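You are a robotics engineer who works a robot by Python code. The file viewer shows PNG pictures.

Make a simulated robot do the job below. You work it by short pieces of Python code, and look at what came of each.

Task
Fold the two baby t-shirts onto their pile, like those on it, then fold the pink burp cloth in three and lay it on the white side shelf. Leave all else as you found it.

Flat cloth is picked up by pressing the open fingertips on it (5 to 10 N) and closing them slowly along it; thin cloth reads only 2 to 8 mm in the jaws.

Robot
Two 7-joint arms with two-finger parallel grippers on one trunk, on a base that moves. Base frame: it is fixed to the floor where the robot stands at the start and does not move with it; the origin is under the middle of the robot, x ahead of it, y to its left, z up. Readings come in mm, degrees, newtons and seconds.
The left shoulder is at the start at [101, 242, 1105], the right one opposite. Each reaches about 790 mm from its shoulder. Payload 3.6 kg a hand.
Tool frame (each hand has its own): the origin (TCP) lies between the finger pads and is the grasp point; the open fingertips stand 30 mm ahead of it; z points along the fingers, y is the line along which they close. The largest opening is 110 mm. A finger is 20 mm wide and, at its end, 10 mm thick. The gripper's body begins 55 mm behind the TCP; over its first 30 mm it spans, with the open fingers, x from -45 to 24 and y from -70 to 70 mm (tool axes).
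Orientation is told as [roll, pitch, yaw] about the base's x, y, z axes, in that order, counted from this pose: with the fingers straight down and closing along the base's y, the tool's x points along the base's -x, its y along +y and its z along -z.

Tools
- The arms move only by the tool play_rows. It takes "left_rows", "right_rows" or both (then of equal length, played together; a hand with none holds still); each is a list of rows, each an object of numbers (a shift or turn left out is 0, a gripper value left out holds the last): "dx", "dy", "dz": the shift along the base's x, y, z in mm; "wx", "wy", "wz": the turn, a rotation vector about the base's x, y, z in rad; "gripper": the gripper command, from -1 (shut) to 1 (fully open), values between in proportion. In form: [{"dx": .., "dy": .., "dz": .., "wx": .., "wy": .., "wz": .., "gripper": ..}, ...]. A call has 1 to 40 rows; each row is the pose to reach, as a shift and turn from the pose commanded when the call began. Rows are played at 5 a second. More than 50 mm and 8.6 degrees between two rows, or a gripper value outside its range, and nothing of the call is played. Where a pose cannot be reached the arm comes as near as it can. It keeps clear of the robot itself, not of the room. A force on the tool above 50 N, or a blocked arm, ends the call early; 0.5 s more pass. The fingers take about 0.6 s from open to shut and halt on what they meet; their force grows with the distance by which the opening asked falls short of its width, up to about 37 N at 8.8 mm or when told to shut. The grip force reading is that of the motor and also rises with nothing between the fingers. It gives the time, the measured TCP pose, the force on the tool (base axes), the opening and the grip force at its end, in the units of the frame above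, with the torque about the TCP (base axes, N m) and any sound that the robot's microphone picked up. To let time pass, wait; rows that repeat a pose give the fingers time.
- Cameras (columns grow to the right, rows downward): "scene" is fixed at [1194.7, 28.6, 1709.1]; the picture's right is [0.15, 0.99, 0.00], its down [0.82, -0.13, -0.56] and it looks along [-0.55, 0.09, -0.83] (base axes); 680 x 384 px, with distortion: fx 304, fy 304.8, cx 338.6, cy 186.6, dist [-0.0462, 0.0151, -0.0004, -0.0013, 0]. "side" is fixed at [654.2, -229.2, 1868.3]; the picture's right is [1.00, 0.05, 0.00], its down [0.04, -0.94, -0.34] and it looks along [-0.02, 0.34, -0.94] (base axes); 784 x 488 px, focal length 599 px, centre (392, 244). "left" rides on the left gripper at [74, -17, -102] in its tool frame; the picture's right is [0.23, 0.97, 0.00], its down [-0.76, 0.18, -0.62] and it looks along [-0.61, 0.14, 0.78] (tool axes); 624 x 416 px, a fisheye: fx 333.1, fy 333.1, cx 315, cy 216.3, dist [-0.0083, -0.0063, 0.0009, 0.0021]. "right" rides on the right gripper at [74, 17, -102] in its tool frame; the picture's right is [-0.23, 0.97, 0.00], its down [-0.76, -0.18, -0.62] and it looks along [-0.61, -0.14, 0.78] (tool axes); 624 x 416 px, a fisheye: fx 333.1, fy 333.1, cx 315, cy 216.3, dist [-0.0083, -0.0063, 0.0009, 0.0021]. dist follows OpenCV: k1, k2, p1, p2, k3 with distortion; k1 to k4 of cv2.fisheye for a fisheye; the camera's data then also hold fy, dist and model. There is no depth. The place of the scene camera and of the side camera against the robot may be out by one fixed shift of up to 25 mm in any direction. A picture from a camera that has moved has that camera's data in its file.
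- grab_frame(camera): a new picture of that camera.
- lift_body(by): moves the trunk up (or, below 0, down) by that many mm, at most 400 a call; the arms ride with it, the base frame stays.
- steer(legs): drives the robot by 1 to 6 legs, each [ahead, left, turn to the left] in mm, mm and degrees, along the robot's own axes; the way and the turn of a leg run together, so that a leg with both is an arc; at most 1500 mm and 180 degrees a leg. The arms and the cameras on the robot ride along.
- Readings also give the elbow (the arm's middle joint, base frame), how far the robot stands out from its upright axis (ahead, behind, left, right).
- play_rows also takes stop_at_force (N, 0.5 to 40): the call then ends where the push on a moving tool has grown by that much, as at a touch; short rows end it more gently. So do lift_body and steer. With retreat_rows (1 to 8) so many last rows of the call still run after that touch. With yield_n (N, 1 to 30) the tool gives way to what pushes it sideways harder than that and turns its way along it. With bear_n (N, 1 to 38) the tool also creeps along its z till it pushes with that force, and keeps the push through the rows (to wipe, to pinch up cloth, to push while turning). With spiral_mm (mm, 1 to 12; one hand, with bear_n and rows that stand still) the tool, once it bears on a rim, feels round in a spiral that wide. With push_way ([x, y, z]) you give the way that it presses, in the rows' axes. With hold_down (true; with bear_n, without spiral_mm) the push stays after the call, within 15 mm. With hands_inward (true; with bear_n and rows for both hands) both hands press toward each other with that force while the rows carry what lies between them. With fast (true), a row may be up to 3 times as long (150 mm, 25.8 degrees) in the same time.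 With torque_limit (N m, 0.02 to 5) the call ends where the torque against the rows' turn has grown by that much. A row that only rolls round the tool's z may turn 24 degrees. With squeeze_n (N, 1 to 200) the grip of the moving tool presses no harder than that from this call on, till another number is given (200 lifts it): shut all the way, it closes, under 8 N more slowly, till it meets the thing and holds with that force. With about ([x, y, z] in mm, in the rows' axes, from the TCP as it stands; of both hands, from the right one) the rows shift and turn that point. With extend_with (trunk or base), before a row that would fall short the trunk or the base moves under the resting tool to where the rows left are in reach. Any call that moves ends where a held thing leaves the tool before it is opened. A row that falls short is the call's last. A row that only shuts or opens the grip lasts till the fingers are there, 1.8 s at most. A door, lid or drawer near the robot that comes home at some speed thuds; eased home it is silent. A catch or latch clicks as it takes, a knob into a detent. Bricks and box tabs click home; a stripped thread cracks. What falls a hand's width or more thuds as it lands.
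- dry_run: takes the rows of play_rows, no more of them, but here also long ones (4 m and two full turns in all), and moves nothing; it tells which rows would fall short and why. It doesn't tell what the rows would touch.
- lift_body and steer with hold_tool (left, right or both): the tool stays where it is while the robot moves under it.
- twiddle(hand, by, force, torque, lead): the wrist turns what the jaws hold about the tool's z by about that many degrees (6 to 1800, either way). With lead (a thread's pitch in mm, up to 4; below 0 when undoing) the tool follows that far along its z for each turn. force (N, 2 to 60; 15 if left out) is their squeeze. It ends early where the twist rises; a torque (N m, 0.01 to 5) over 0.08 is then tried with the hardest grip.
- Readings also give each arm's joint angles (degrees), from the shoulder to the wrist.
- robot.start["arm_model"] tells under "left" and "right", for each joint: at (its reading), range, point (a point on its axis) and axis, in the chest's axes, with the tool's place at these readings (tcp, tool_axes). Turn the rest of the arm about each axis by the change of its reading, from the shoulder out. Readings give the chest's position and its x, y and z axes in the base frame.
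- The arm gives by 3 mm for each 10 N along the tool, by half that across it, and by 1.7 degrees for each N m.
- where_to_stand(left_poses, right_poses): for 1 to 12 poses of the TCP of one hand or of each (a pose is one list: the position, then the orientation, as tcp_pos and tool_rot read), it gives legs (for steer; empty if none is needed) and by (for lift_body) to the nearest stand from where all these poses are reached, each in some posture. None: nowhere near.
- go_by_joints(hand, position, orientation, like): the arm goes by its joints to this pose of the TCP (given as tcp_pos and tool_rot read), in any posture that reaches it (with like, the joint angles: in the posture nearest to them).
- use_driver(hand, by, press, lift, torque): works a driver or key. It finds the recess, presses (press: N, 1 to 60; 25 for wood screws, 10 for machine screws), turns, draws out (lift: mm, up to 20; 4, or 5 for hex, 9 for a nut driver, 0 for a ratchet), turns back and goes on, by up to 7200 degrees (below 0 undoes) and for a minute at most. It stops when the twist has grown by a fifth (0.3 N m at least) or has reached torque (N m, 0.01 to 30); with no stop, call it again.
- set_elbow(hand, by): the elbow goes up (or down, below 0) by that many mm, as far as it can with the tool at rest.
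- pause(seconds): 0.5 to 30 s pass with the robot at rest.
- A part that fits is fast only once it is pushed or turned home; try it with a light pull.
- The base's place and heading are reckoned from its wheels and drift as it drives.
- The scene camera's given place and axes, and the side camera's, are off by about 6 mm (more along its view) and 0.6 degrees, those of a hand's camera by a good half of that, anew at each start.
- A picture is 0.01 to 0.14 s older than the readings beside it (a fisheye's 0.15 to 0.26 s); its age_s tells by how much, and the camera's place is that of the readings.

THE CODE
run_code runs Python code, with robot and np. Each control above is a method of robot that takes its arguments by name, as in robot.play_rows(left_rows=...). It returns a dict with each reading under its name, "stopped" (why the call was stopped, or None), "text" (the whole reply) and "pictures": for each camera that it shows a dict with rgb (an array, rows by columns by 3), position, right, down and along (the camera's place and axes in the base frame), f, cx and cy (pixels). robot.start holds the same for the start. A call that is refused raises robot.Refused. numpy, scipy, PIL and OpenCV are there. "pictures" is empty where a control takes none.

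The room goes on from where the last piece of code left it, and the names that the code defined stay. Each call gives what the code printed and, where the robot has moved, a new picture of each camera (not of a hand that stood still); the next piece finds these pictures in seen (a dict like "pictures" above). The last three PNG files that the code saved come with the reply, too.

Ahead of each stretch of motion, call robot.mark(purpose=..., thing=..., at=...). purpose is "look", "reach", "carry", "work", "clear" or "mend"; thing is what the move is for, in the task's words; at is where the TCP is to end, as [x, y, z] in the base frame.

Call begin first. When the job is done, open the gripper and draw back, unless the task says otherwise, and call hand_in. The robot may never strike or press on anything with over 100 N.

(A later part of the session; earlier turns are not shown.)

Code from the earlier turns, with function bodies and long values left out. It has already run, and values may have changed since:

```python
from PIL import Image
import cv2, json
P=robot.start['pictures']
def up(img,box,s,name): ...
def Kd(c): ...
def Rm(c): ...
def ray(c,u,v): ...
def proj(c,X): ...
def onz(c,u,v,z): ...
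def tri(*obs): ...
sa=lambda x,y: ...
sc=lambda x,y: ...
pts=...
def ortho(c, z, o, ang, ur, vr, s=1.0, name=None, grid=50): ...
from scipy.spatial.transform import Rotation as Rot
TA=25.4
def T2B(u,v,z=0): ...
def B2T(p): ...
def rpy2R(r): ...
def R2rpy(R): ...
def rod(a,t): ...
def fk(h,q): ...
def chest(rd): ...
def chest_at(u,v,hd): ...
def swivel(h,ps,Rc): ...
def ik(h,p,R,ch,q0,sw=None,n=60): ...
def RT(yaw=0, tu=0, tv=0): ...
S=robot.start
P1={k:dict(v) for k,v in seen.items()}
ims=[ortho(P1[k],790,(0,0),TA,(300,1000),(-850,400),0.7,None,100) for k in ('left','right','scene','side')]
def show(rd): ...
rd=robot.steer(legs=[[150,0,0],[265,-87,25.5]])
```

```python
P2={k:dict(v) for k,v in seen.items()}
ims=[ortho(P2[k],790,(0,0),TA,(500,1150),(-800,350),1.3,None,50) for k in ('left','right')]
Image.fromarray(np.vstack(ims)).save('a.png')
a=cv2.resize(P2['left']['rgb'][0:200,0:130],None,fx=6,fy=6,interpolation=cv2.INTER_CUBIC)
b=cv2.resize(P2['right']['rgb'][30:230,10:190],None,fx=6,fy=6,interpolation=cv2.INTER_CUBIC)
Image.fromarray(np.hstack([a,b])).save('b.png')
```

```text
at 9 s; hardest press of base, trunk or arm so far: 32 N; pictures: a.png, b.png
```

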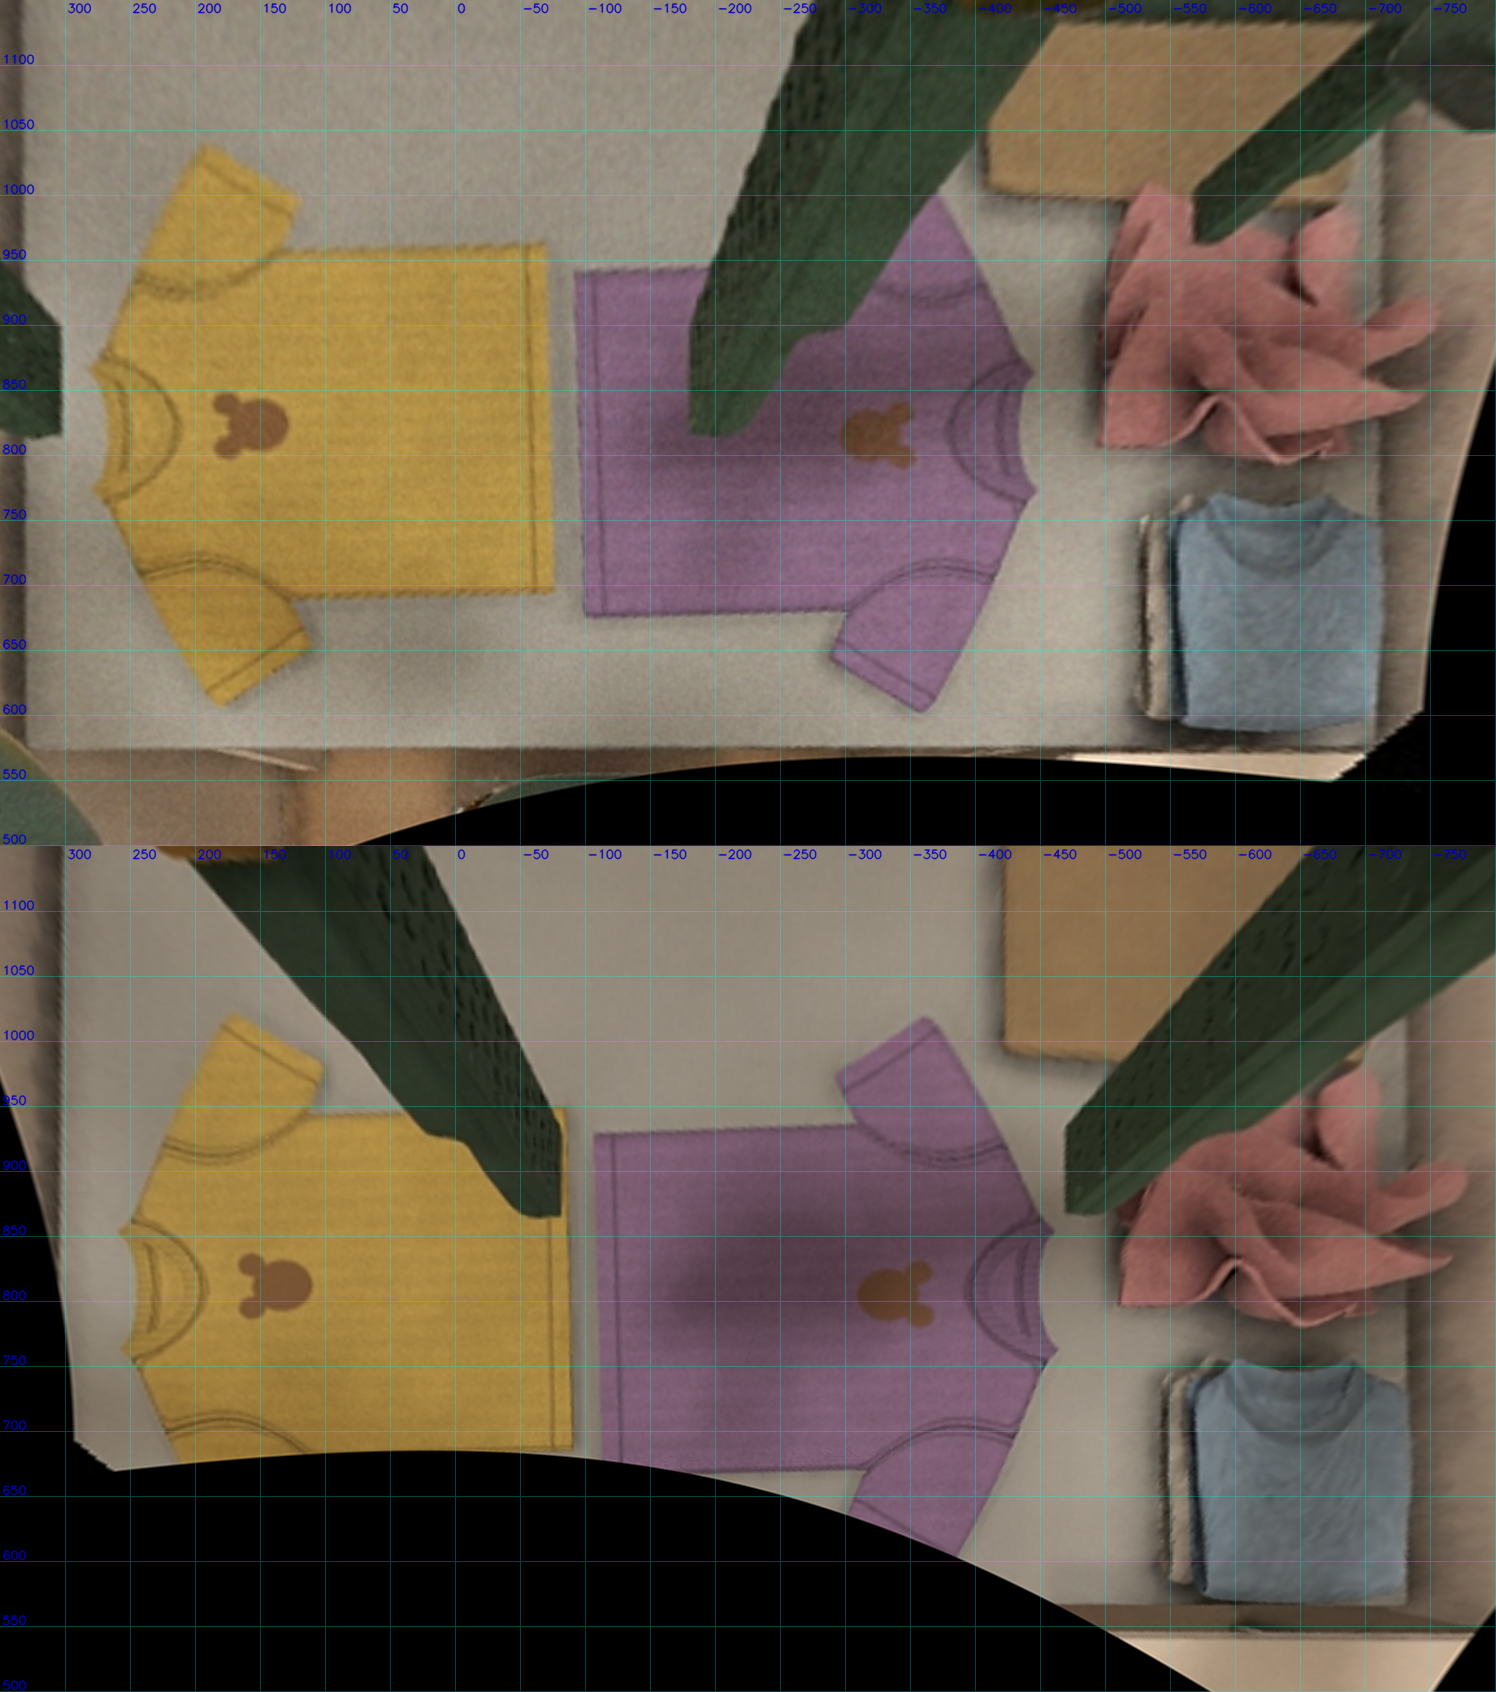

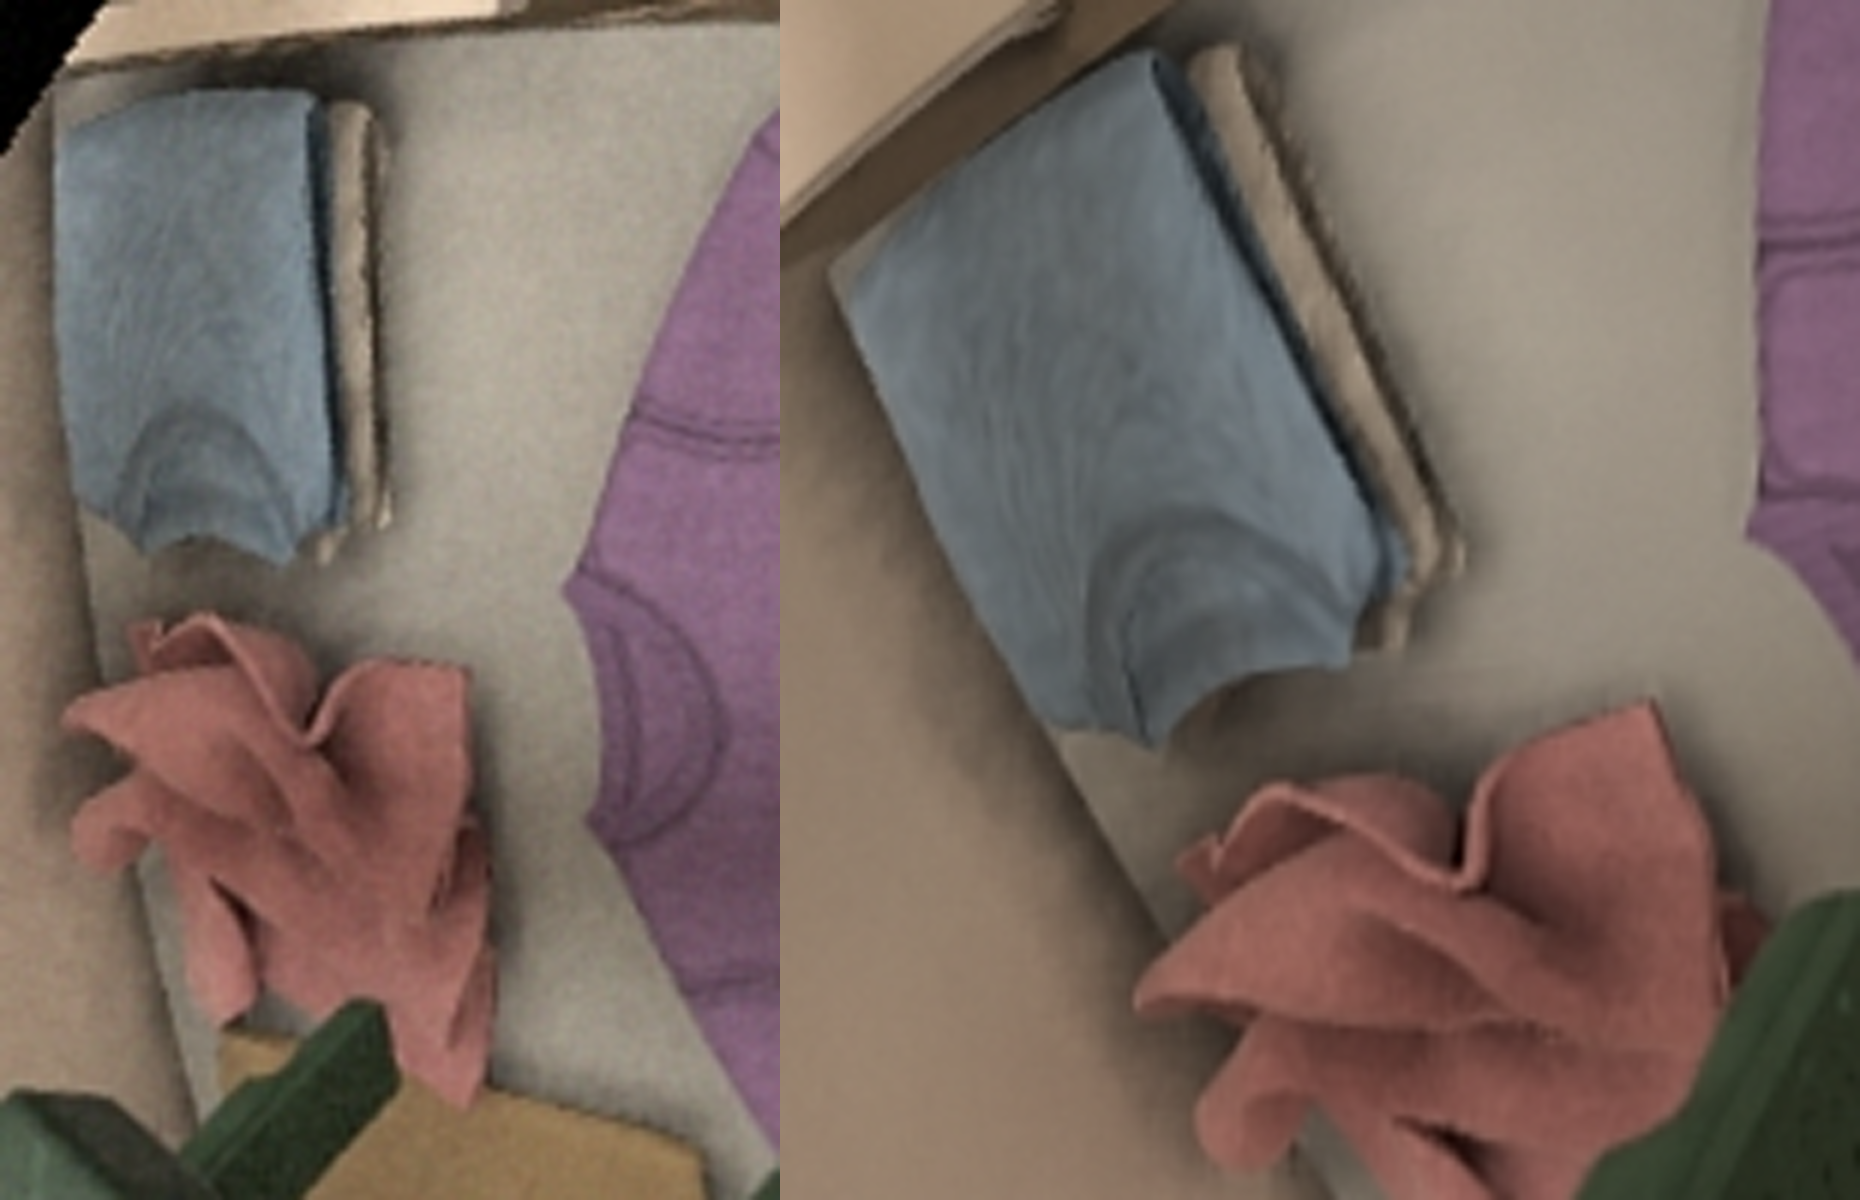

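```python
from scipy.optimize import least_squares
UR=(520,1100); VR=(-780,350)
def feat(im):
    lab=cv2.cvtColor(im,cv2.COLOR_RGB2LAB).astype(np.float32)
    rgb=im.astype(np.float32)+3; lg=np.log(rgb)
    L=lg.mean(2); hp=cv2.GaussianBlur(L,(0,0),1.5)-cv2.GaussianBlur(L,(0,0),6)
    f=np.dstack([lg[...,0]-lg[...,1],lg[...,1]-lg[...,2],hp*1.0]); return cv2.GaussianBlur(f,(0,0),1.2)
REF=feat(ortho(P['side'],790,(0,0),TA,UR,VR,1,None,0))
def uv2px(u,v): return VR[1]-v,UR[1]-u
# features seen in the start picture of the side camera
FP={k:B2T(onz(P['side'],*sc(*b),790))[:2] for k,(a,b) in pts.items() if k[:2] in('y_','p_')}
for k,b in {'y_slA2':(180,374),'y_slF2':(551,231),'y_col':(300,210),'p_col':(660,853),'p_slN2':(362,830),'p_slF2':(770,649),'p_pitN':(415,830),'p_pitF':(738,683),'y_pitN':(213,347),'y_pitF':(503,232),'brown':(877,791)}.items():
    FP[k]=B2T(onz(P['side'],*sc(*b),790))[:2]
def matches(c,keys=None,thr=.85,R=22,Sr=32):
    F=feat(ortho(c,790,(0,0),TA,UR,VR,1,None,0)); out={}
    for k,(u,v) in FP.items():
        if keys and not k.startswith(keys): continue
        x,y=[int(round(t)) for t in uv2px(u,v)]
        if y+R+Sr>=F.shape[0] or y-R-Sr<0: continue
        m=cv2.matchTemplate(F[y-R-Sr:y+R+Sr+1,x-R-Sr:x+R+Sr+1],REF[y-R:y+R+1,x-R:x+R+1],cv2.TM_CCOEFF_NORMED)
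        _,mx,_,(a,b)=cv2.minMaxLoc(m)
        if mx<thr or not(0<a<2*Sr and 0<b<2*Sr): continue
        da=.5*(m[b,a-1]-m[b,a+1])/(m[b,a-1]-2*mx+m[b,a+1]); db=.5*(m[b-1,a]-m[b+1,a])/(m[b-1,a]-2*mx+m[b+1,a])
        px=proj(c,T2B(u-(b+db-Sr),v-(a+da-Sr),790))[0]
        if 4<px[0]<c['rgb'].shape[1]-4 and 4<px[1]<c['rgb'].shape[0]-4: out[k]=px
    return out
def corr(c,x):
    c=dict(c); R=Rm(c); c['position']=np.array(c['position'])+R.T@x[:3]
    R2=Rot.from_rotvec(np.radians(x[3:6])).as_matrix()@R; c['right'],c['down'],c['along']=R2; return c
VIEWS=[('side',P['side'],matches(P['side'])),('scene',P['scene'],matches(P['scene'])),('left',P2['left'],matches(P2['left'])),('right',P2['right'],matches(P2['right']))]
CN=['side','scene','left','right']; CAL={k:np.zeros(6) for k in CN}
def BA(zprior=(790,20)):
    global CAL,ZT,FQ
    ks=list(FP); nv=len(VIEWS)
    def res(x):
        z=x[24]; Q=x[25:25+2*len(ks)].reshape(-1,2); W=x[25+2*len(ks):].reshape(nv,6); r=[]
        for i,n in enumerate(CN):
            r+=list(x[6*i:6*i+6]/(np.array([15,15,15,.6,.6,.6]) if i<2 else np.array([3,3,3,.35,.35,.35])))
        r.append((z-zprior[0])/zprior[1])
        for j,(n,c,m) in enumerate(VIEWS):
            i=CN.index(n); cc=corr(c,x[6*i:6*i+6]+W[j]); r+=list(W[j]/np.array([1.5,1.5,1.5,.2,.2,.2]))
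            if not m: continue
            X=np.array([T2B(*Q[ks.index(k)],z) for k in m]); d=np.linalg.norm(X-cc['position'],axis=1)
            e=(proj(cc,X)-np.array(list(m.values())))/np.maximum(.5,.8*c['f']/d)[:,None]
            r+=list((e/np.sqrt(np.sqrt(1+e**2/4))).ravel())
        return np.array(r)
    x0=np.r_[np.zeros(24),790,np.array([FP[k] for k in ks]).ravel(),np.zeros(6*nv)]
    s=least_squares(res,x0,x_scale='jac'); x=s.x
    for i,n in enumerate(CN): CAL[n]=x[6*i:6*i+6]; print(n,np.round(CAL[n],2).tolist())
    ZT=x[24]; FQ=dict(zip(ks,x[25:25+2*len(ks)].reshape(-1,2))); print('z',ZT,'rms',np.sqrt(np.mean(s.fun**2)),[len(m) for _,_,m in VIEWS])
BA()
for k in FQ: print(k,FQ[k],FP[k])
def cam(n,src=None): return corr((src or seen)[n],CAL[n])
for h in ('left','right'):
    print(h,swivel(h,fk(h,rd[h+'_joint angles'])[2],chest(rd)[1]))
```

```text
side [1.01, -10.84, 0.34, -0.0, 0.1, 0.08]
scene [19.72, -0.18, 4.23, -0.37, -0.51, -0.09]
left [-1.65, -1.43, -2.34, -0.48, 0.18, -0.05]
right [1.47, 0.54, 1.37, -0.04, -0.3, -0.25]
z 781.9194893721532 rms 0.3848425485505875 [23, 22, 18, 15]
y_slA [602.8 179.2] [599.5 162.2]
y_hemN [690.2 -82.1] [685.3 -96.7]
y_hemF [956.5 -77.3] [949.1 -92.4]
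y_slF [1035.3  187.6] [1027.6  170.5]
y_bear [818.3 145.5] [812.7 128.6]
p_hemN [ 669.9 -108.7] [ 665.2 -122.4]
p_hemF [ 936.8 -100.3] [ 929.7 -114.8]
p_slN [ 594.9 -372.1] [ 590.2 -383.5]
p_slF [1024.9 -361.3] [1016.2 -373.4]
p_bear [ 809.8 -329.1] [ 803.  -341.1]
p_colN [ 767.  -459.7] [ 760.4 -470.6]
p_colF [ 860.5 -458.5] [ 853.6 -469.6]
y_slA2 [650.1 106.9] [646.3  90.3]
y_slF2 [991.8 113.1] [984.1  95.8]
y_col [802.6 214.5] [797.3 196.7]
p_col [ 830.7 -396.2] [ 823.7 -407.4]
p_slN2 [ 636.1 -296.7] [ 631.7 -308.7]
p_slF2 [ 981.2 -289. ] [ 973.  -301.5]
p_pitN [ 672.6 -311.7] [ 667.2 -323.6]
p_pitF [ 945.3 -303.6] [ 937.6 -315.9]
y_pitN [684.4 119.5] [680.3 103. ]
y_pitF [953.3 127.7] [946.4 110.6]
brown [ 999.9 -418.2] [ 991.7 -428.3]
left 77.81551557131884
right 105.43196824485119
at 9 s; hardest press of base, trunk or arm so far: 32 N; pictures: none, as the robot has not moved
```

```python
rows=[]
for z in (800,812):
    rows.append(np.hstack([ortho(cam(n,src),z,(0,0),TA,(540,800),(-740,-510),2,None,50) for n,src in (('scene',P),('side',P),('left',P2),('right',P2))]))
Image.fromarray(np.vstack(rows)).save('a.png')
```

```text
at 9 s; hardest press of base, trunk or arm so far: 32 N; pictures: a.png
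```

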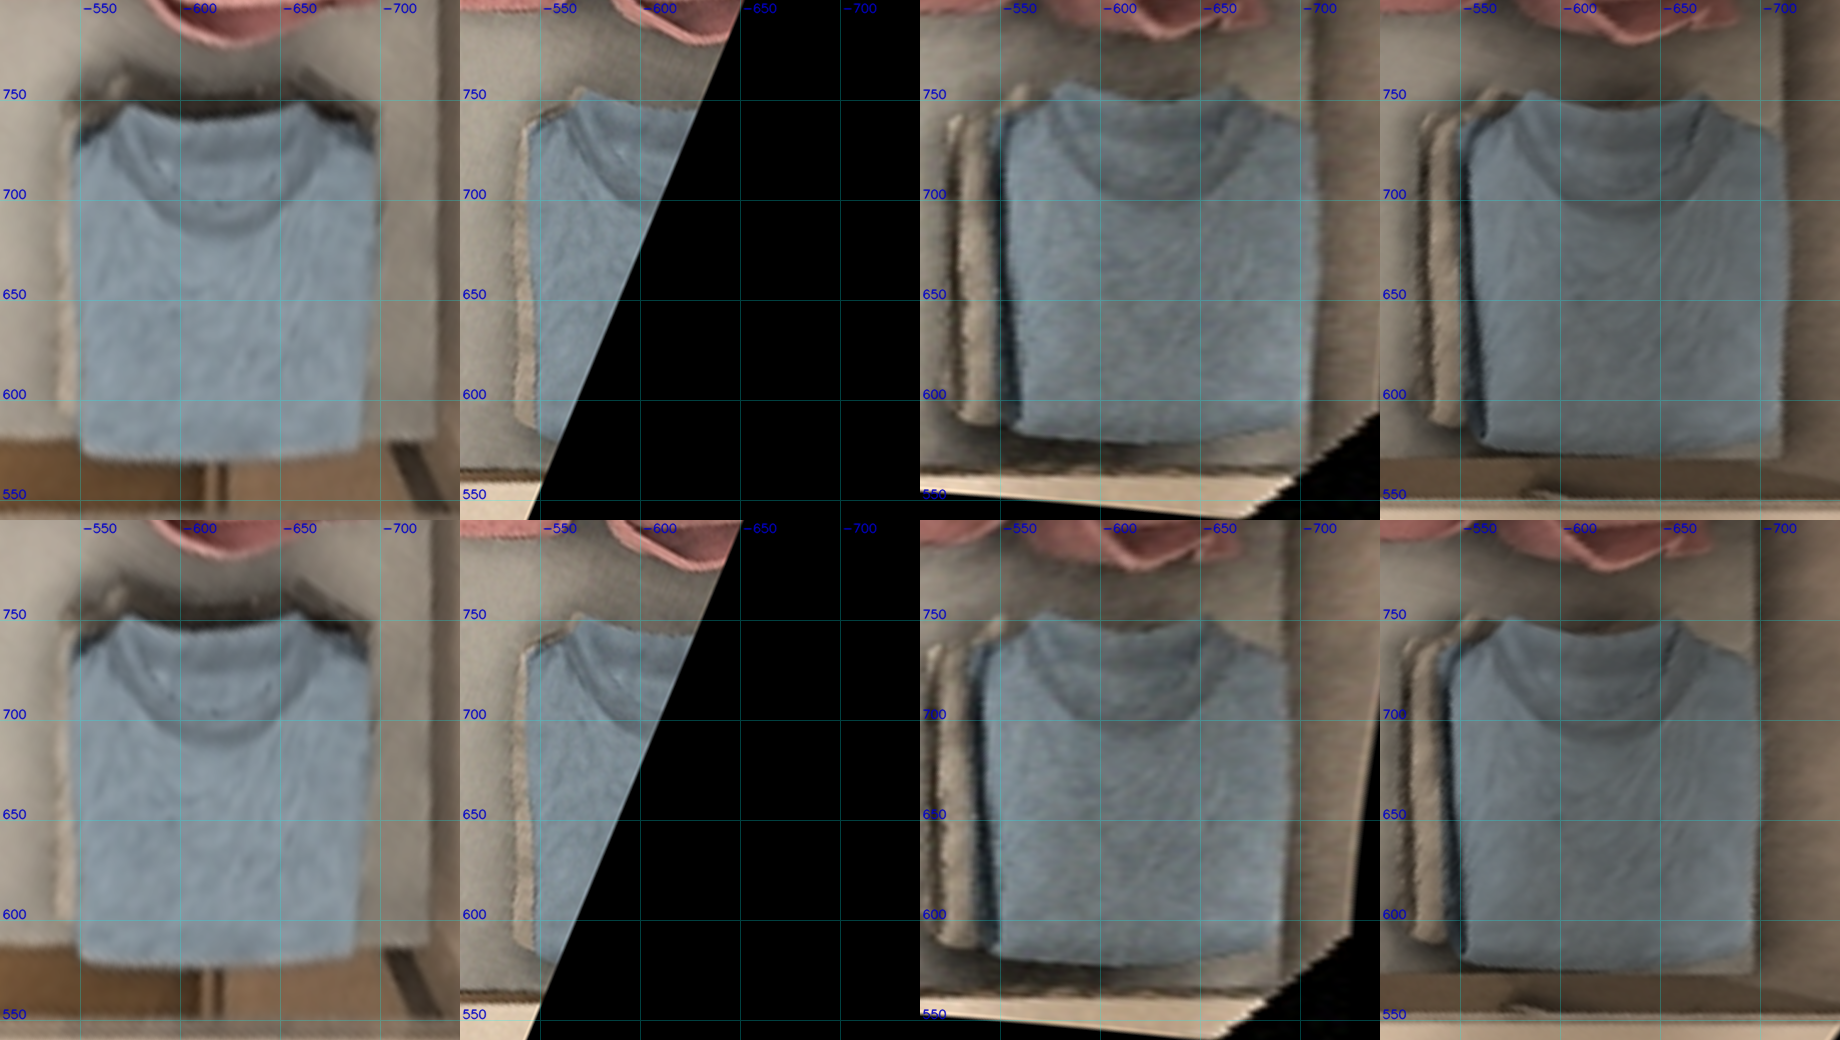

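```python
from scipy.interpolate import PchipInterpolator
from scipy.spatial.transform import Slerp
RD=dict(rd)
def upd(r):
    RD.update({k:v for k,v in r.items() if k!='pictures'}); LOG.append({k:v for k,v in r.items() if k!='pictures'}); return r
LOG=[dict(S),dict(rd)]
def cur(h): return B2T(RD[h+'_tcp_pos']),rpy2R(RD[h+'_tool_rot'])
def G(w): return float(np.clip(2*w/110-1,-1,1))
def path(h,keys):
    # keys: (row number, T position or None, R or None, opening mm or None); smooth through them
    p0,Ra=cur(h); ts=[0]; ps=[p0]; Rs=[Ra]; gt=[];gw=[]
    for t,p,R,w in keys:
        ts.append(t); ps.append(ps[-1] if p is None else np.array(p,float)); Rs.append(Rs[-1] if R is None else R)
        if w is not None: gt.append(t); gw.append(w)
    n=np.arange(1,ts[-1]+1); pp=PchipInterpolator(ts,np.array(ps))(n); RR=Slerp(ts,Rot.from_matrix(np.array(Rs)))(n).as_matrix()
    out=[]
    for i,t in enumerate(n):
        w=None
        if gt and t>=gt[0]: w=float(np.interp(t,gt,gw))
        out.append((pp[i],RR[i],w))
    return out
def torows(h,pl):
    p0,Ra=cur(h); rows=[]
    for p,R,w in pl:
        d=T2B(*(p-p0)); rv=Rot.from_matrix(R@Ra.T).as_rotvec()
        r=dict(dx=float(d[0]),dy=float(d[1]),dz=float(d[2]),wx=float(rv[0]),wy=float(rv[1]),wz=float(rv[2]))
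        if w is not None: r['gripper']=G(w)
        rows.append(r)
    return rows
def sim(h,pl,every=3,q=None):
    q=np.array(RD[h+'_joint angles'],float) if q is None else q; ch=chest(RD); p0,Ra=cur(h); ms=0;mr=0
    for i,(p,R,w) in enumerate(pl):
        ms=max(ms,np.linalg.norm(p-p0)); mr=max(mr,np.degrees(Rot.from_matrix(R@Ra.T).magnitude())); p0,Ra=p,R
        q,e,el,s=ik(h,T2B(*p),R,ch,q)
        if every and (i%every==every-1 or i==len(pl)-1): print(' ',h[0],i+1,p.round(),'err',round(e),'el',el.round(),'sw',round(s),q.round())
    print(h,'max step',round(ms),'mm',round(mr,1),'deg'); return q
def mk(L,R):
    a={}
    if L: a['left_rows']=torows('left',L)
    if R: a['right_rows']=torows('right',R)
    return a
def check(L=None,R=None,every=3):
    if L: sim('left',L,every)
    if R: sim('right',R,every)
    print(robot.dry_run(**mk(L,R))['text'])
def play(L=None,R=None,**kw):
    r=upd(robot.play_rows(**mk(L,R),**kw)); show(r)
    for h in ('left','right'):
        if h+'_joint angles' in r: print(h[0],'swivel',round(swivel(h,fk(h,r[h+'_joint angles'])[2],chest(r)[1])),end='; ')
    print(); return r
def mark(p,t,at): robot.mark(purpose=p,thing=t,at=[float(x) for x in T2B(*at)])
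RL=RT(91.7); RR_=RT(-88.3)
L=path('left',[(1,(600,-22,1254),RT(3),44),(8,(770,-100,1080),RT(50),None),(15,(872,-122,905),RL,None),(17,(876,-122,872),RL,None)])
R=path('right',[(1,(731,-240,1121),RT(-3),44),(8,(820,-345,1020),RT(-48),None),(15,(882,-408,895),RR_,None),(17,(884,-410,872),RR_,None)])
check(L,R,2)
```

```text
l 2 [ 615.  -30. 1241.] err 0 el [ 673.  226. 1310.] sw 79 [ 116.   42.  -54.  135.  -99.  143. -120.]
  l 4 [ 664.  -55. 1195.] err 0 el [ 692.  214. 1281.] sw 81 [ 109.   39.  -62.  133. -110.  138. -108.]
  l 6 [ 722.  -82. 1136.] err 0 el [ 711.  195. 1245.] sw 82 [ 102.   35.  -71.  126. -123.  133.  -99.]
  l 8 [ 770. -100. 1080.] err 0 el [ 722.  179. 1208.] sw 81 [  94.   32.  -76.  118. -132.  128.  -89.]
  l 10 [ 808. -109. 1028.] err 0 el [ 726.  165. 1174.] sw 79 [  88.   29.  -78.  110. -138.  123.  -82.]
  l 12 [ 842. -117.  974.] err 0 el [ 726.  147. 1140.] sw 77 [  81.   26.  -79.  100. -143.  119.  -74.]
  l 14 [ 866. -121.  926.] err 0 el [ 723.  130. 1109.] sw 74 [  75.   22.  -78.   91. -148.  114.  -66.]
  l 16 [ 875. -122.  887.] err 0 el [ 716.  120. 1086.] sw 72 [  71.   21.  -78.   85. -150.  110.  -62.]
  l 17 [ 876. -122.  872.] err 0 el [ 714.  117. 1079.] sw 71 [  69.   20.  -78.   84. -151.  108.  -62.]
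left max step 44 mm 6.7 deg
  r 2 [ 739. -252. 1112.] err 0 el [ 721. -541. 1319.] sw 104 [ 118.   23.  -95.  116. -103.  102. -110.]
  r 4 [ 765. -283. 1086.] err 0 el [ 717. -568. 1301.] sw 103 [ 115.   28.  -98.  116. -106.  101. -103.]
  r 6 [ 794. -317. 1054.] err 0 el [ 711. -592. 1279.] sw 102 [ 112.   33. -102.  114. -110.   99.  -96.]
  r 8 [ 820. -345. 1020.] err 0 el [ 707. -608. 1256.] sw 101 [ 108.   36. -104.  110. -114.   96.  -89.]
  r 10 [ 842. -368.  984.] err 0 el [ 704. -616. 1234.] sw 101 [ 103.   38. -105.  106. -116.   93.  -82.]
  r 12 [ 864. -390.  946.] err 0 el [ 703. -619. 1210.] sw 101 [  98.   39. -105.   99. -118.   90.  -75.]
  r 14 [ 879. -405.  910.] err 0 el [ 703. -618. 1187.] sw 100 [  93.   38. -105.   94. -120.   87.  -66.]
  r 16 [ 883. -409.  883.] err 0 el [ 703. -614. 1170.] sw 100 [  89.   37. -104.   90. -121.   84.  -61.]
  r 17 [ 884. -410.  872.] err 0 el [ 703. -612. 1164.] sw 100 [  88.   37. -105.   89. -121.   83.  -61.]
right max step 28 mm 6.4 deg
every row is in reach
at 9 s; hardest press of base, trunk or arm so far: 32 N; pictures: scene, side
```

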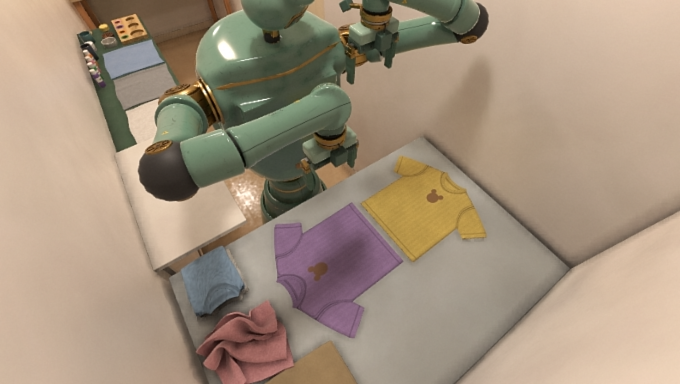

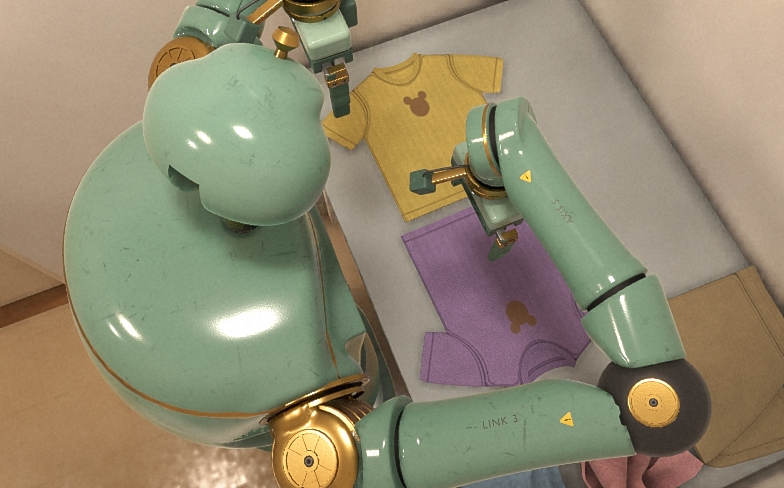

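```python
mark('reach','purple baby t-shirt',(884,-410,812))
r=play(L[:12],R[:12])
P3={k:dict(v) for k,v in r['pictures'].items()}
for h in ('left','right'):
    m=matches(P3[h]); VIEWS.append((h,P3[h],m))
BA()
for k in ('p_hemN','p_hemF','p_colN','p_colF','p_slF'): print(k,FQ[k])
```

```text
left: T[ 841.  -116.5  974. ] rpy[ 0.2  0.2 99. ] F[-0.1 -0.   0. ] w43.9 gf0.0 el[ 726.  148. 1141.] q[  82.   26.  -79.  100. -143.  118.  -74.]
right: T[ 863.2 -389.7  945.6] rpy[ -0.1  -0.2 -45.7] F[ 0.  -0.2  0.1] w43.7 gf0.0 el[ 702. -619. 1211.] q[  98.   38. -106.  100. -118.   90.  -74.]
left joints allow a turn about the tool's z of: [110.0, -260.0] | right joints allow a turn about the tool's z of: [270.0, -100.0] | robot x, y, heading: [426.7, -20.9, 25.2] | chest [ 422. -204. 1216.] t 11.9
l swivel 77; r swivel 101; 
Traceback (most recent call last):
  File "code14", line 6, in <module>
    m=matches(P3[h]); VIEWS.append((h,P3[h],m))
              ~~^^^
KeyError: 'left'
at 12 s; hardest press of base, trunk or arm so far: 32 N; pictures: scene, right, left, side
```

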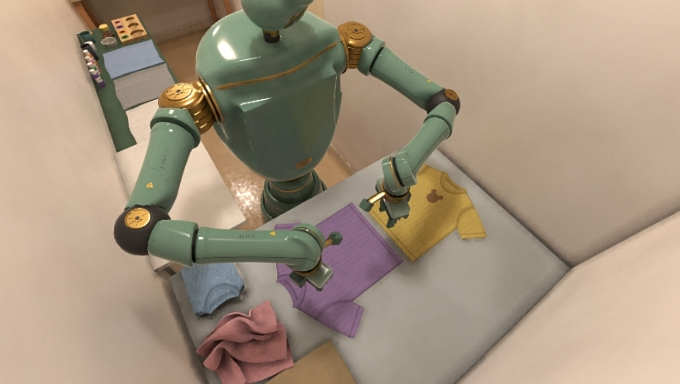

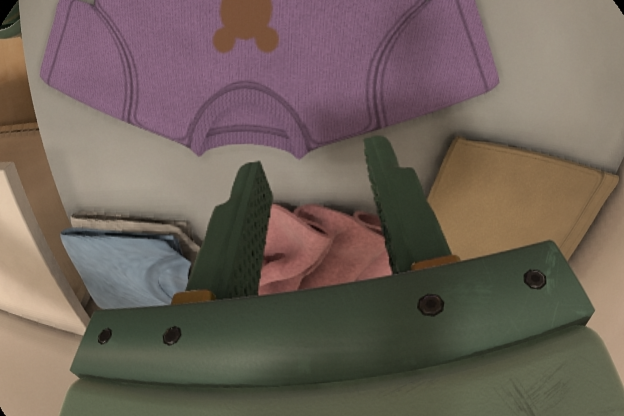

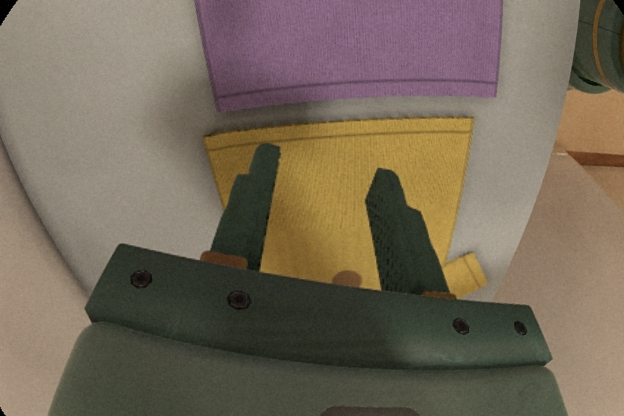

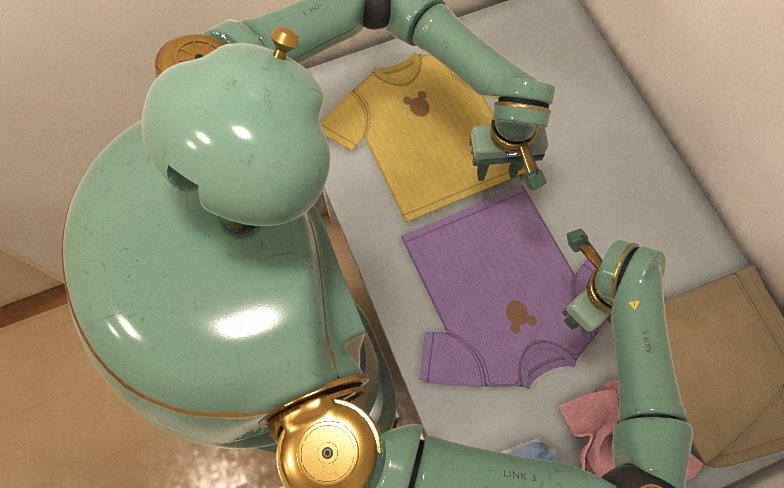

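```python
P3={k:dict(v) for k,v in seen.items()}
for h in ('left','right'):
    m=matches(P3[h]); print(list(m)); VIEWS.append((h,P3[h],m))
BA()
for k in ('p_hemN','p_hemF','p_colN','p_colF','p_slF'): print(k,FQ[k])
# finger tips in the hand pictures
ims=[]
for h in ('left','right'):
    c=cam(h); im=cv2.resize(c['rgb'],None,fx=3,fy=3,interpolation=cv2.INTER_CUBIC); p=np.array(RD[h+'_tcp_pos']); Rr=rpy2R(RD[h+'_tool_rot'])
    for sx in (-10,10):
        for sy in (-22,22):
            q=proj(c,p+Rr@np.array([sx,sy,30]))[0]*3+1; cv2.circle(im,(int(q[0]),int(q[1])),3,(255,0,0),-1)
    ims.append(im[300:800,550:1400])
Image.fromarray(np.hstack(ims)).save('a.png')
```

```text
['y_slA', 'y_hemN', 'y_hemF', 'p_hemN', 'p_hemF', 'y_slA2']
['p_slN', 'p_slF', 'p_colN', 'p_colF', 'p_col', 'brown']
side [-1.93, -12.31, 1.76, 0.06, -0.05, 0.09]
scene [20.33, -1.79, 5.08, -0.35, -0.44, -0.13]
left [-1.76, -3.33, -2.15, -0.27, 0.23, -0.13]
right [1.47, 0.59, -0.24, -0.03, -0.24, -0.29]
z 785.2250670744161 rms 0.4076588421802427 [23, 22, 18, 15, 6, 6]
p_hemN [ 669.4 -109.7]
p_hemF [ 936.1 -101.4]
p_colN [ 766.3 -459.6]
p_colF [ 859.8 -458.4]
p_slF [1023.6 -361.4]
at 12 s; hardest press of base, trunk or arm so far: 32 N; pictures: a.png
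```

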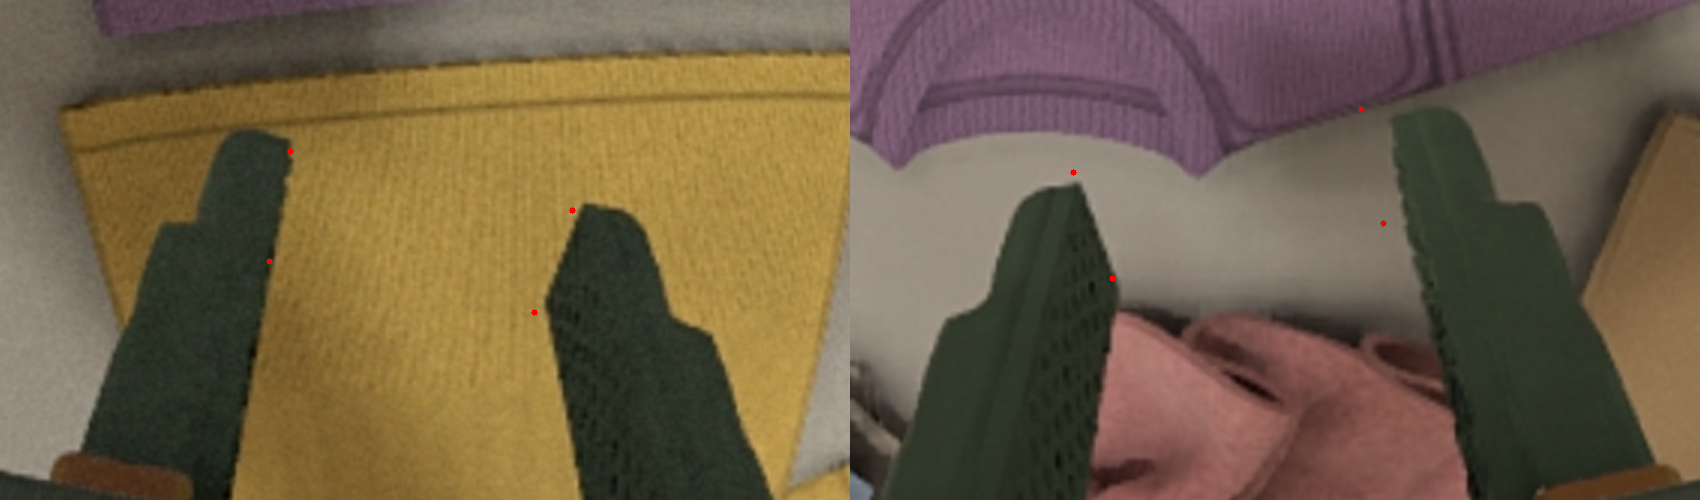

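```python
pl=np.array([876.5,-123.]); pr=np.array([881.,-410.])
L=path('left',[(4,(874,-122.5,872),RL,None),(7,(*pl,826),RL,None)])
R=path('right',[(4,(880,-409,865),RR_,None),(7,(*pr,826),RR_,None)])
r=play(L,R)
def still(h,n,ws=None):
    p,Ra=cur(h); return [(p,Ra,None if ws is None else ws[min(i,len(ws)-1)]) for i in range(n)]
r=play(still('left',7),still('right',7),bear_n=7)
print(r['text'])
```

```text
left: T[ 876.9 -123.2  826.6] rpy[  0.   -0.3 117.2] F[0. 0. 0.] w43.9 gf0.0 el[ 716.  108. 1080.] q[  71.   19.  -87.   78. -143.   96.  -56.]
right: T[ 881.  -410.8  825.8] rpy[  0.2   0.2 -62.9] F[ 0.4 -0.2  0.2] w43.7 gf0.1 el[ 702. -604. 1139.] q[  82.   35. -105.   85. -123.   78.  -60.]
left joints allow a turn about the tool's z of: [130.0, -240.0] | right joints allow a turn about the tool's z of: [250.0, -120.0] | robot x, y, heading: [426.7, -20.9, 25.2] | chest [ 422. -205. 1216.] t 13.9
l swivel 79; r swivel 100; 
left: T[ 877.  -123.4  816.3] rpy[  0.   -0.3 117.2] F[ 0.4 -0.4  5.3] w43.9 gf0.1 el[ 714.  105. 1074.] q[  70.   18.  -87.   76. -143.   95.  -56.]
right: T[ 880.8 -410.4  809.1] rpy[  0.2   0.2 -62.9] F[-0.9  0.1  2.2] w43.7 gf0.2 el[ 701. -598. 1129.] q[  80.   34. -105.   82. -123.   76.  -60.]
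left joints allow a turn about the tool's z of: [130.0, -240.0] | right joints allow a turn about the tool's z of: [250.0, -120.0] | robot x, y, heading: [426.7, -20.9, 25.2] | chest [ 422. -204. 1216.] t 15.6
l swivel 78; r swivel 100; 
t: 15.6
left_tcp_pos: [845.2, 264.7, 816.3]
left_tool_rot: [0.0, -0.3, 117.2]
left_force: [0.5, -0.2, 5.3]
left_mean force: [-0.44, 0.02, 3.1]
left_wrist_torque: [0.02, -0.04, 0.0]
left_grip_width: 43.9
left_gripper_force: 0.1
left_joint angles: [69.6, 17.9, -86.9, 76.2, -142.9, 94.6, -56.5]
left_elbow: [600.0, 401.1, 1074.0]
right_tcp_pos: [971.7, 7.1, 809.1]
right_tool_rot: [0.2, 0.2, -62.9]
right_force: [-0.8, -0.3, 2.2]
right_mean force: [0.21, -0.16, 0.09]
right_wrist_torque: [-0.04, -0.02, 0.01]
right_grip_width: 43.7
right_gripper_force: 0.2
right_joint angles: [80.5, 34.2, -105.1, 82.5, -122.9, 75.7, -60.2]
right_elbow: [890.0, -239.8, 1129.1]
left joints allow a turn about the tool's z of: [130.0, -240.0]
right joints allow a turn about the tool's z of: [250.0, -120.0]
trunk travel left (down, up): [-329.0, 434.0]
robot x, y, heading: [426.7, -20.9, 25.2]
stands out: [560.0, 330.0, 380.0, 470.0]
chest position: [468.6, -3.7, 1216.0]
chest axes: [[0.8971, 0.4246, -0.1222], [-0.4278, 0.9039, 0.0], [0.1104, 0.0523, 0.9925]]
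hardest press of base, trunk or arm so far: 32 N
stops so far: 1
at 16 s; hardest press of base, trunk or arm so far: 32 N; pictures: scene, right, left, side
```

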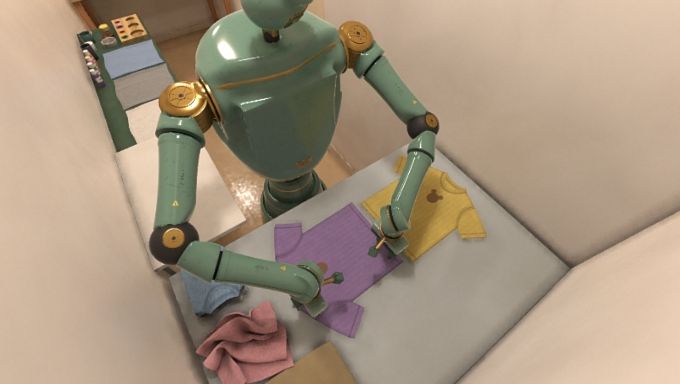

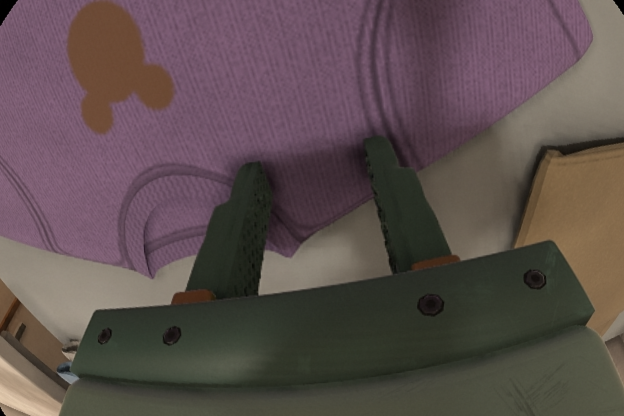

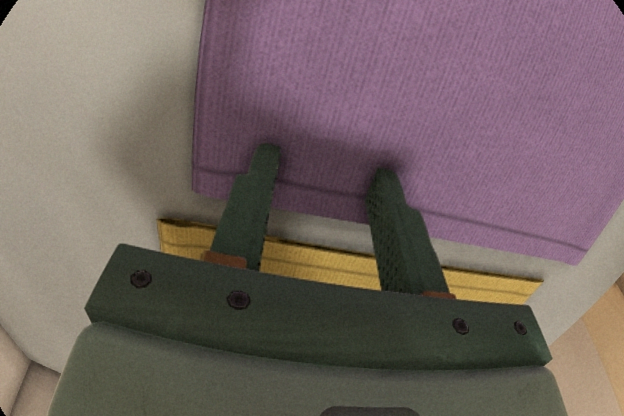

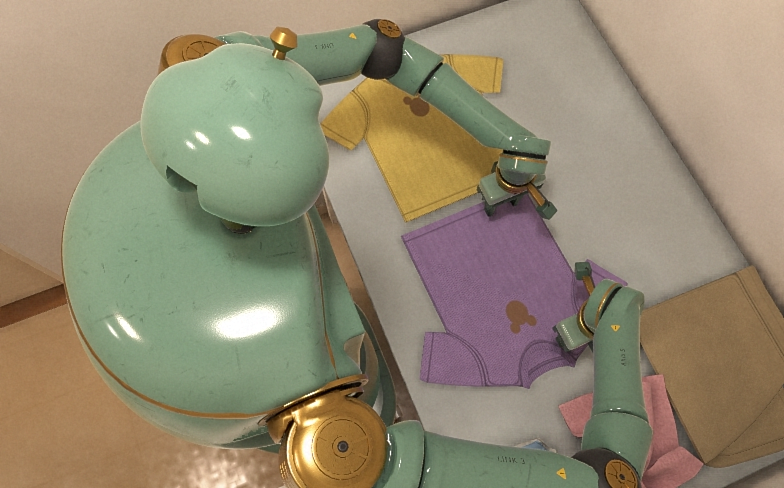

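```python
mark('work','purple baby t-shirt',(881,-410,809))
ws=[44]*4+list(np.linspace(40,0,11))+[0]
r=play(still('left',len(ws),ws),still('right',len(ws),ws),bear_n=7)
```

```text
left: T[ 877.  -123.7  816.4] rpy[ -0.4   0.2 117.3] F[ 0.5 -0.4  7. ] w4.4 gf7.0 el[ 714.  107. 1074.] q[  70.   18.  -87.   77. -143.   94.  -56.]
right: T[ 880.9 -409.9  808.6] rpy[ -0.1   0.2 -62.8] F[0.3 0.8 7.3] w4.1 gf12.7 el[ 703. -597. 1128.] q[  80.   34. -105.   82. -122.   76.  -61.]
left joints allow a turn about the tool's z of: [130.0, -240.0] | right joints allow a turn about the tool's z of: [250.0, -120.0] | robot x, y, heading: [426.8, -20.9, 25.2] | chest [ 422. -204. 1216.] t 37.4
l swivel 78; r swivel 100;
at 37 s; hardest press of base, trunk or arm so far: 32 N; pictures: scene, right, left, side
```

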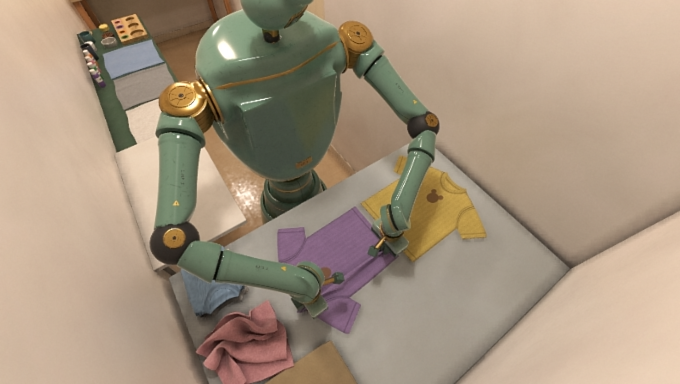

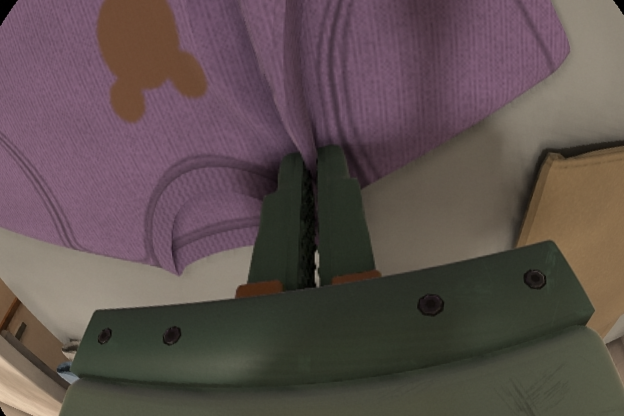

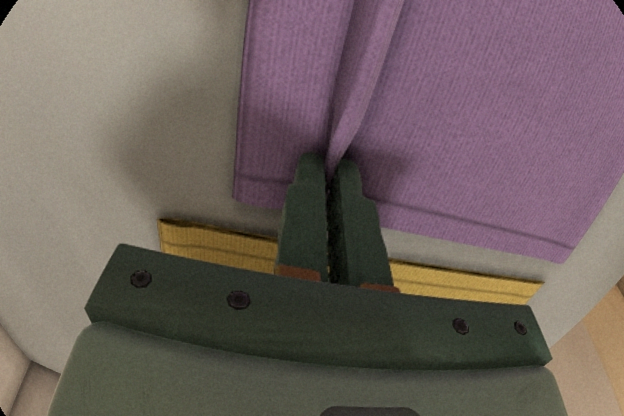

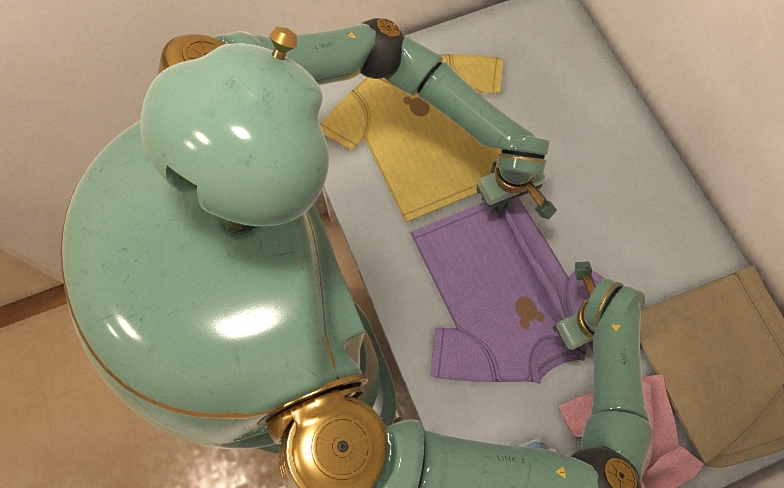

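```python
ZTAB=782.; DZ={'left':3.5,'right':-3.5}; DU={'left':1.,'right':-2.}
def tip(h,u,v,hh,R):
    # TCP (table frame, as told) for fingertip centre at u,v and hh above the table
    z=B2T(R[:,2]); return np.array([u+DU[h],v,ZTAB+hh+DZ[h]])-30*z
def keyt(h,lst,yaw):
    out=[]
    for t,u,v,hh,tu,w in lst:
        R=RT(yaw,tu) if np.isscalar(tu) else RT(yaw,*tu); out.append((t,tip(h,u,v,hh,R),R,w))
    return out
def flipkeys(h,v):
    return keyt(h,[(2,878,v,20,0,None),(6,890,v,120,3,None),(10,935,v,230,8,None),(14,985,v,295,12,None),(15,985,v,295,12,None),
      (18,940,v,255,15,None),(24,828,v,150,25,None),(29,752,v,62,33,None),(33,718,v,15,38,None)],90 if h=='left' else -90)
L=path('left',flipkeys('left',-122)); R=path('right',flipkeys('right',-411))
sim('left',L); sim('right',R)
```

```text
l 3 [ 881. -122.  854.] err 0 el [ 720.  115. 1095.] sw 80 [  74.   20.  -87.   81. -142.   98.  -58.]
  l 6 [ 889. -122.  935.] err 0 el [ 732.  127. 1140.] sw 82 [  82.   22.  -85.   87. -140.  105.  -58.]
  l 9 [ 920. -122. 1022.] err 0 el [ 742.  122. 1192.] sw 84 [  92.   21.  -84.   85. -137.  111.  -63.]
  l 12 [ 961. -122. 1088.] err 0 el [ 747.  100. 1234.] sw 86 [ 100.   17.  -83.   73. -135.  113.  -71.]
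  l 15 [ 980. -122. 1110.] err 0 el [ 748.   89. 1247.] sw 86 [ 103.   15.  -83.   68. -135.  113.  -74.]
  l 18 [ 933. -122. 1069.] err 0 el [ 741.  127. 1218.] sw 85 [  97.   22.  -83.   88. -140.  111.  -61.]
  l 21 [ 875. -122. 1018.] err 0 el [ 730.  156. 1184.] sw 85 [  91.   28.  -86.  107. -150.  109.  -46.]
  l 24 [ 816. -122.  963.] err 0 el [ 720.  167. 1151.] sw 85 [  84.   30.  -93.  122. -164.  109.  -32.]
  l 27 [ 765. -122.  906.] err 0 el [ 745.  112. 1223.] sw 114 [ 102.   18. -127.  129. -164.   90.    9.]
  l 30 [ 726. -122.  859.] err 15 el [ 742.  -35. 1263.] sw 141 [ 111.  -10. -147.  129. -164.   79.   51.]
  l 33 [ 701. -122.  824.] err 58 el [ 722.  -99. 1234.] sw 139 [ 106.  -23. -147.  128. -164.   85.   63.]
left max step 32 mm 1.7 deg
  r 3 [ 877. -411.  847.] err 0 el [ 699. -611. 1150.] sw 100 [  85.   37. -105.   89. -123.   80.  -57.]
  r 6 [ 886. -411.  928.] err 0 el [ 697. -625. 1195.] sw 99 [  94.   40. -104.   95. -122.   87.  -59.]
  r 9 [ 917. -411. 1015.] err 0 el [ 699. -622. 1239.] sw 99 [ 104.   39. -102.   93. -119.   94.  -64.]
  r 12 [ 958. -411. 1081.] err 0 el [ 707. -601. 1270.] sw 99 [ 110.   35. -101.   83. -116.   98.  -73.]
  r 15 [ 977. -411. 1103.] err 0 el [ 710. -591. 1280.] sw 99 [ 112.   33. -100.   78. -116.   98.  -75.]
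  r 18 [ 930. -411. 1062.] err 0 el [ 691. -629. 1260.] sw 98 [ 108.   41. -100.   97. -122.   93.  -62.]
  r 21 [ 872. -411. 1011.] err 0 el [ 668. -661. 1234.] sw 98 [ 104.   48. -103.  116. -134.   88.  -45.]
  r 24 [ 813. -411.  956.] err 0 el [ 651. -678. 1204.] sw 99 [  97.   53. -108.  130. -153.   86.  -29.]
  r 27 [ 762. -411.  899.] err 19 el [ 699. -615. 1268.] sw 128 [ 114.   36. -147.  137. -164.   73.   15.]
  r 30 [ 723. -411.  852.] err 49 el [ 741. -526. 1250.] sw 131 [ 108.   18. -147.  140. -164.   84.   38.]
  r 33 [ 698. -411.  817.] err 156 el [ 720. -310. 1251.] sw 139 [ 109.  -23. -147.  143. -164.   85.   86.]
right max step 32 mm 1.7 deg
at 37 s; hardest press of base, trunk or arm so far: 32 N; pictures: none, as the robot has not moved
```

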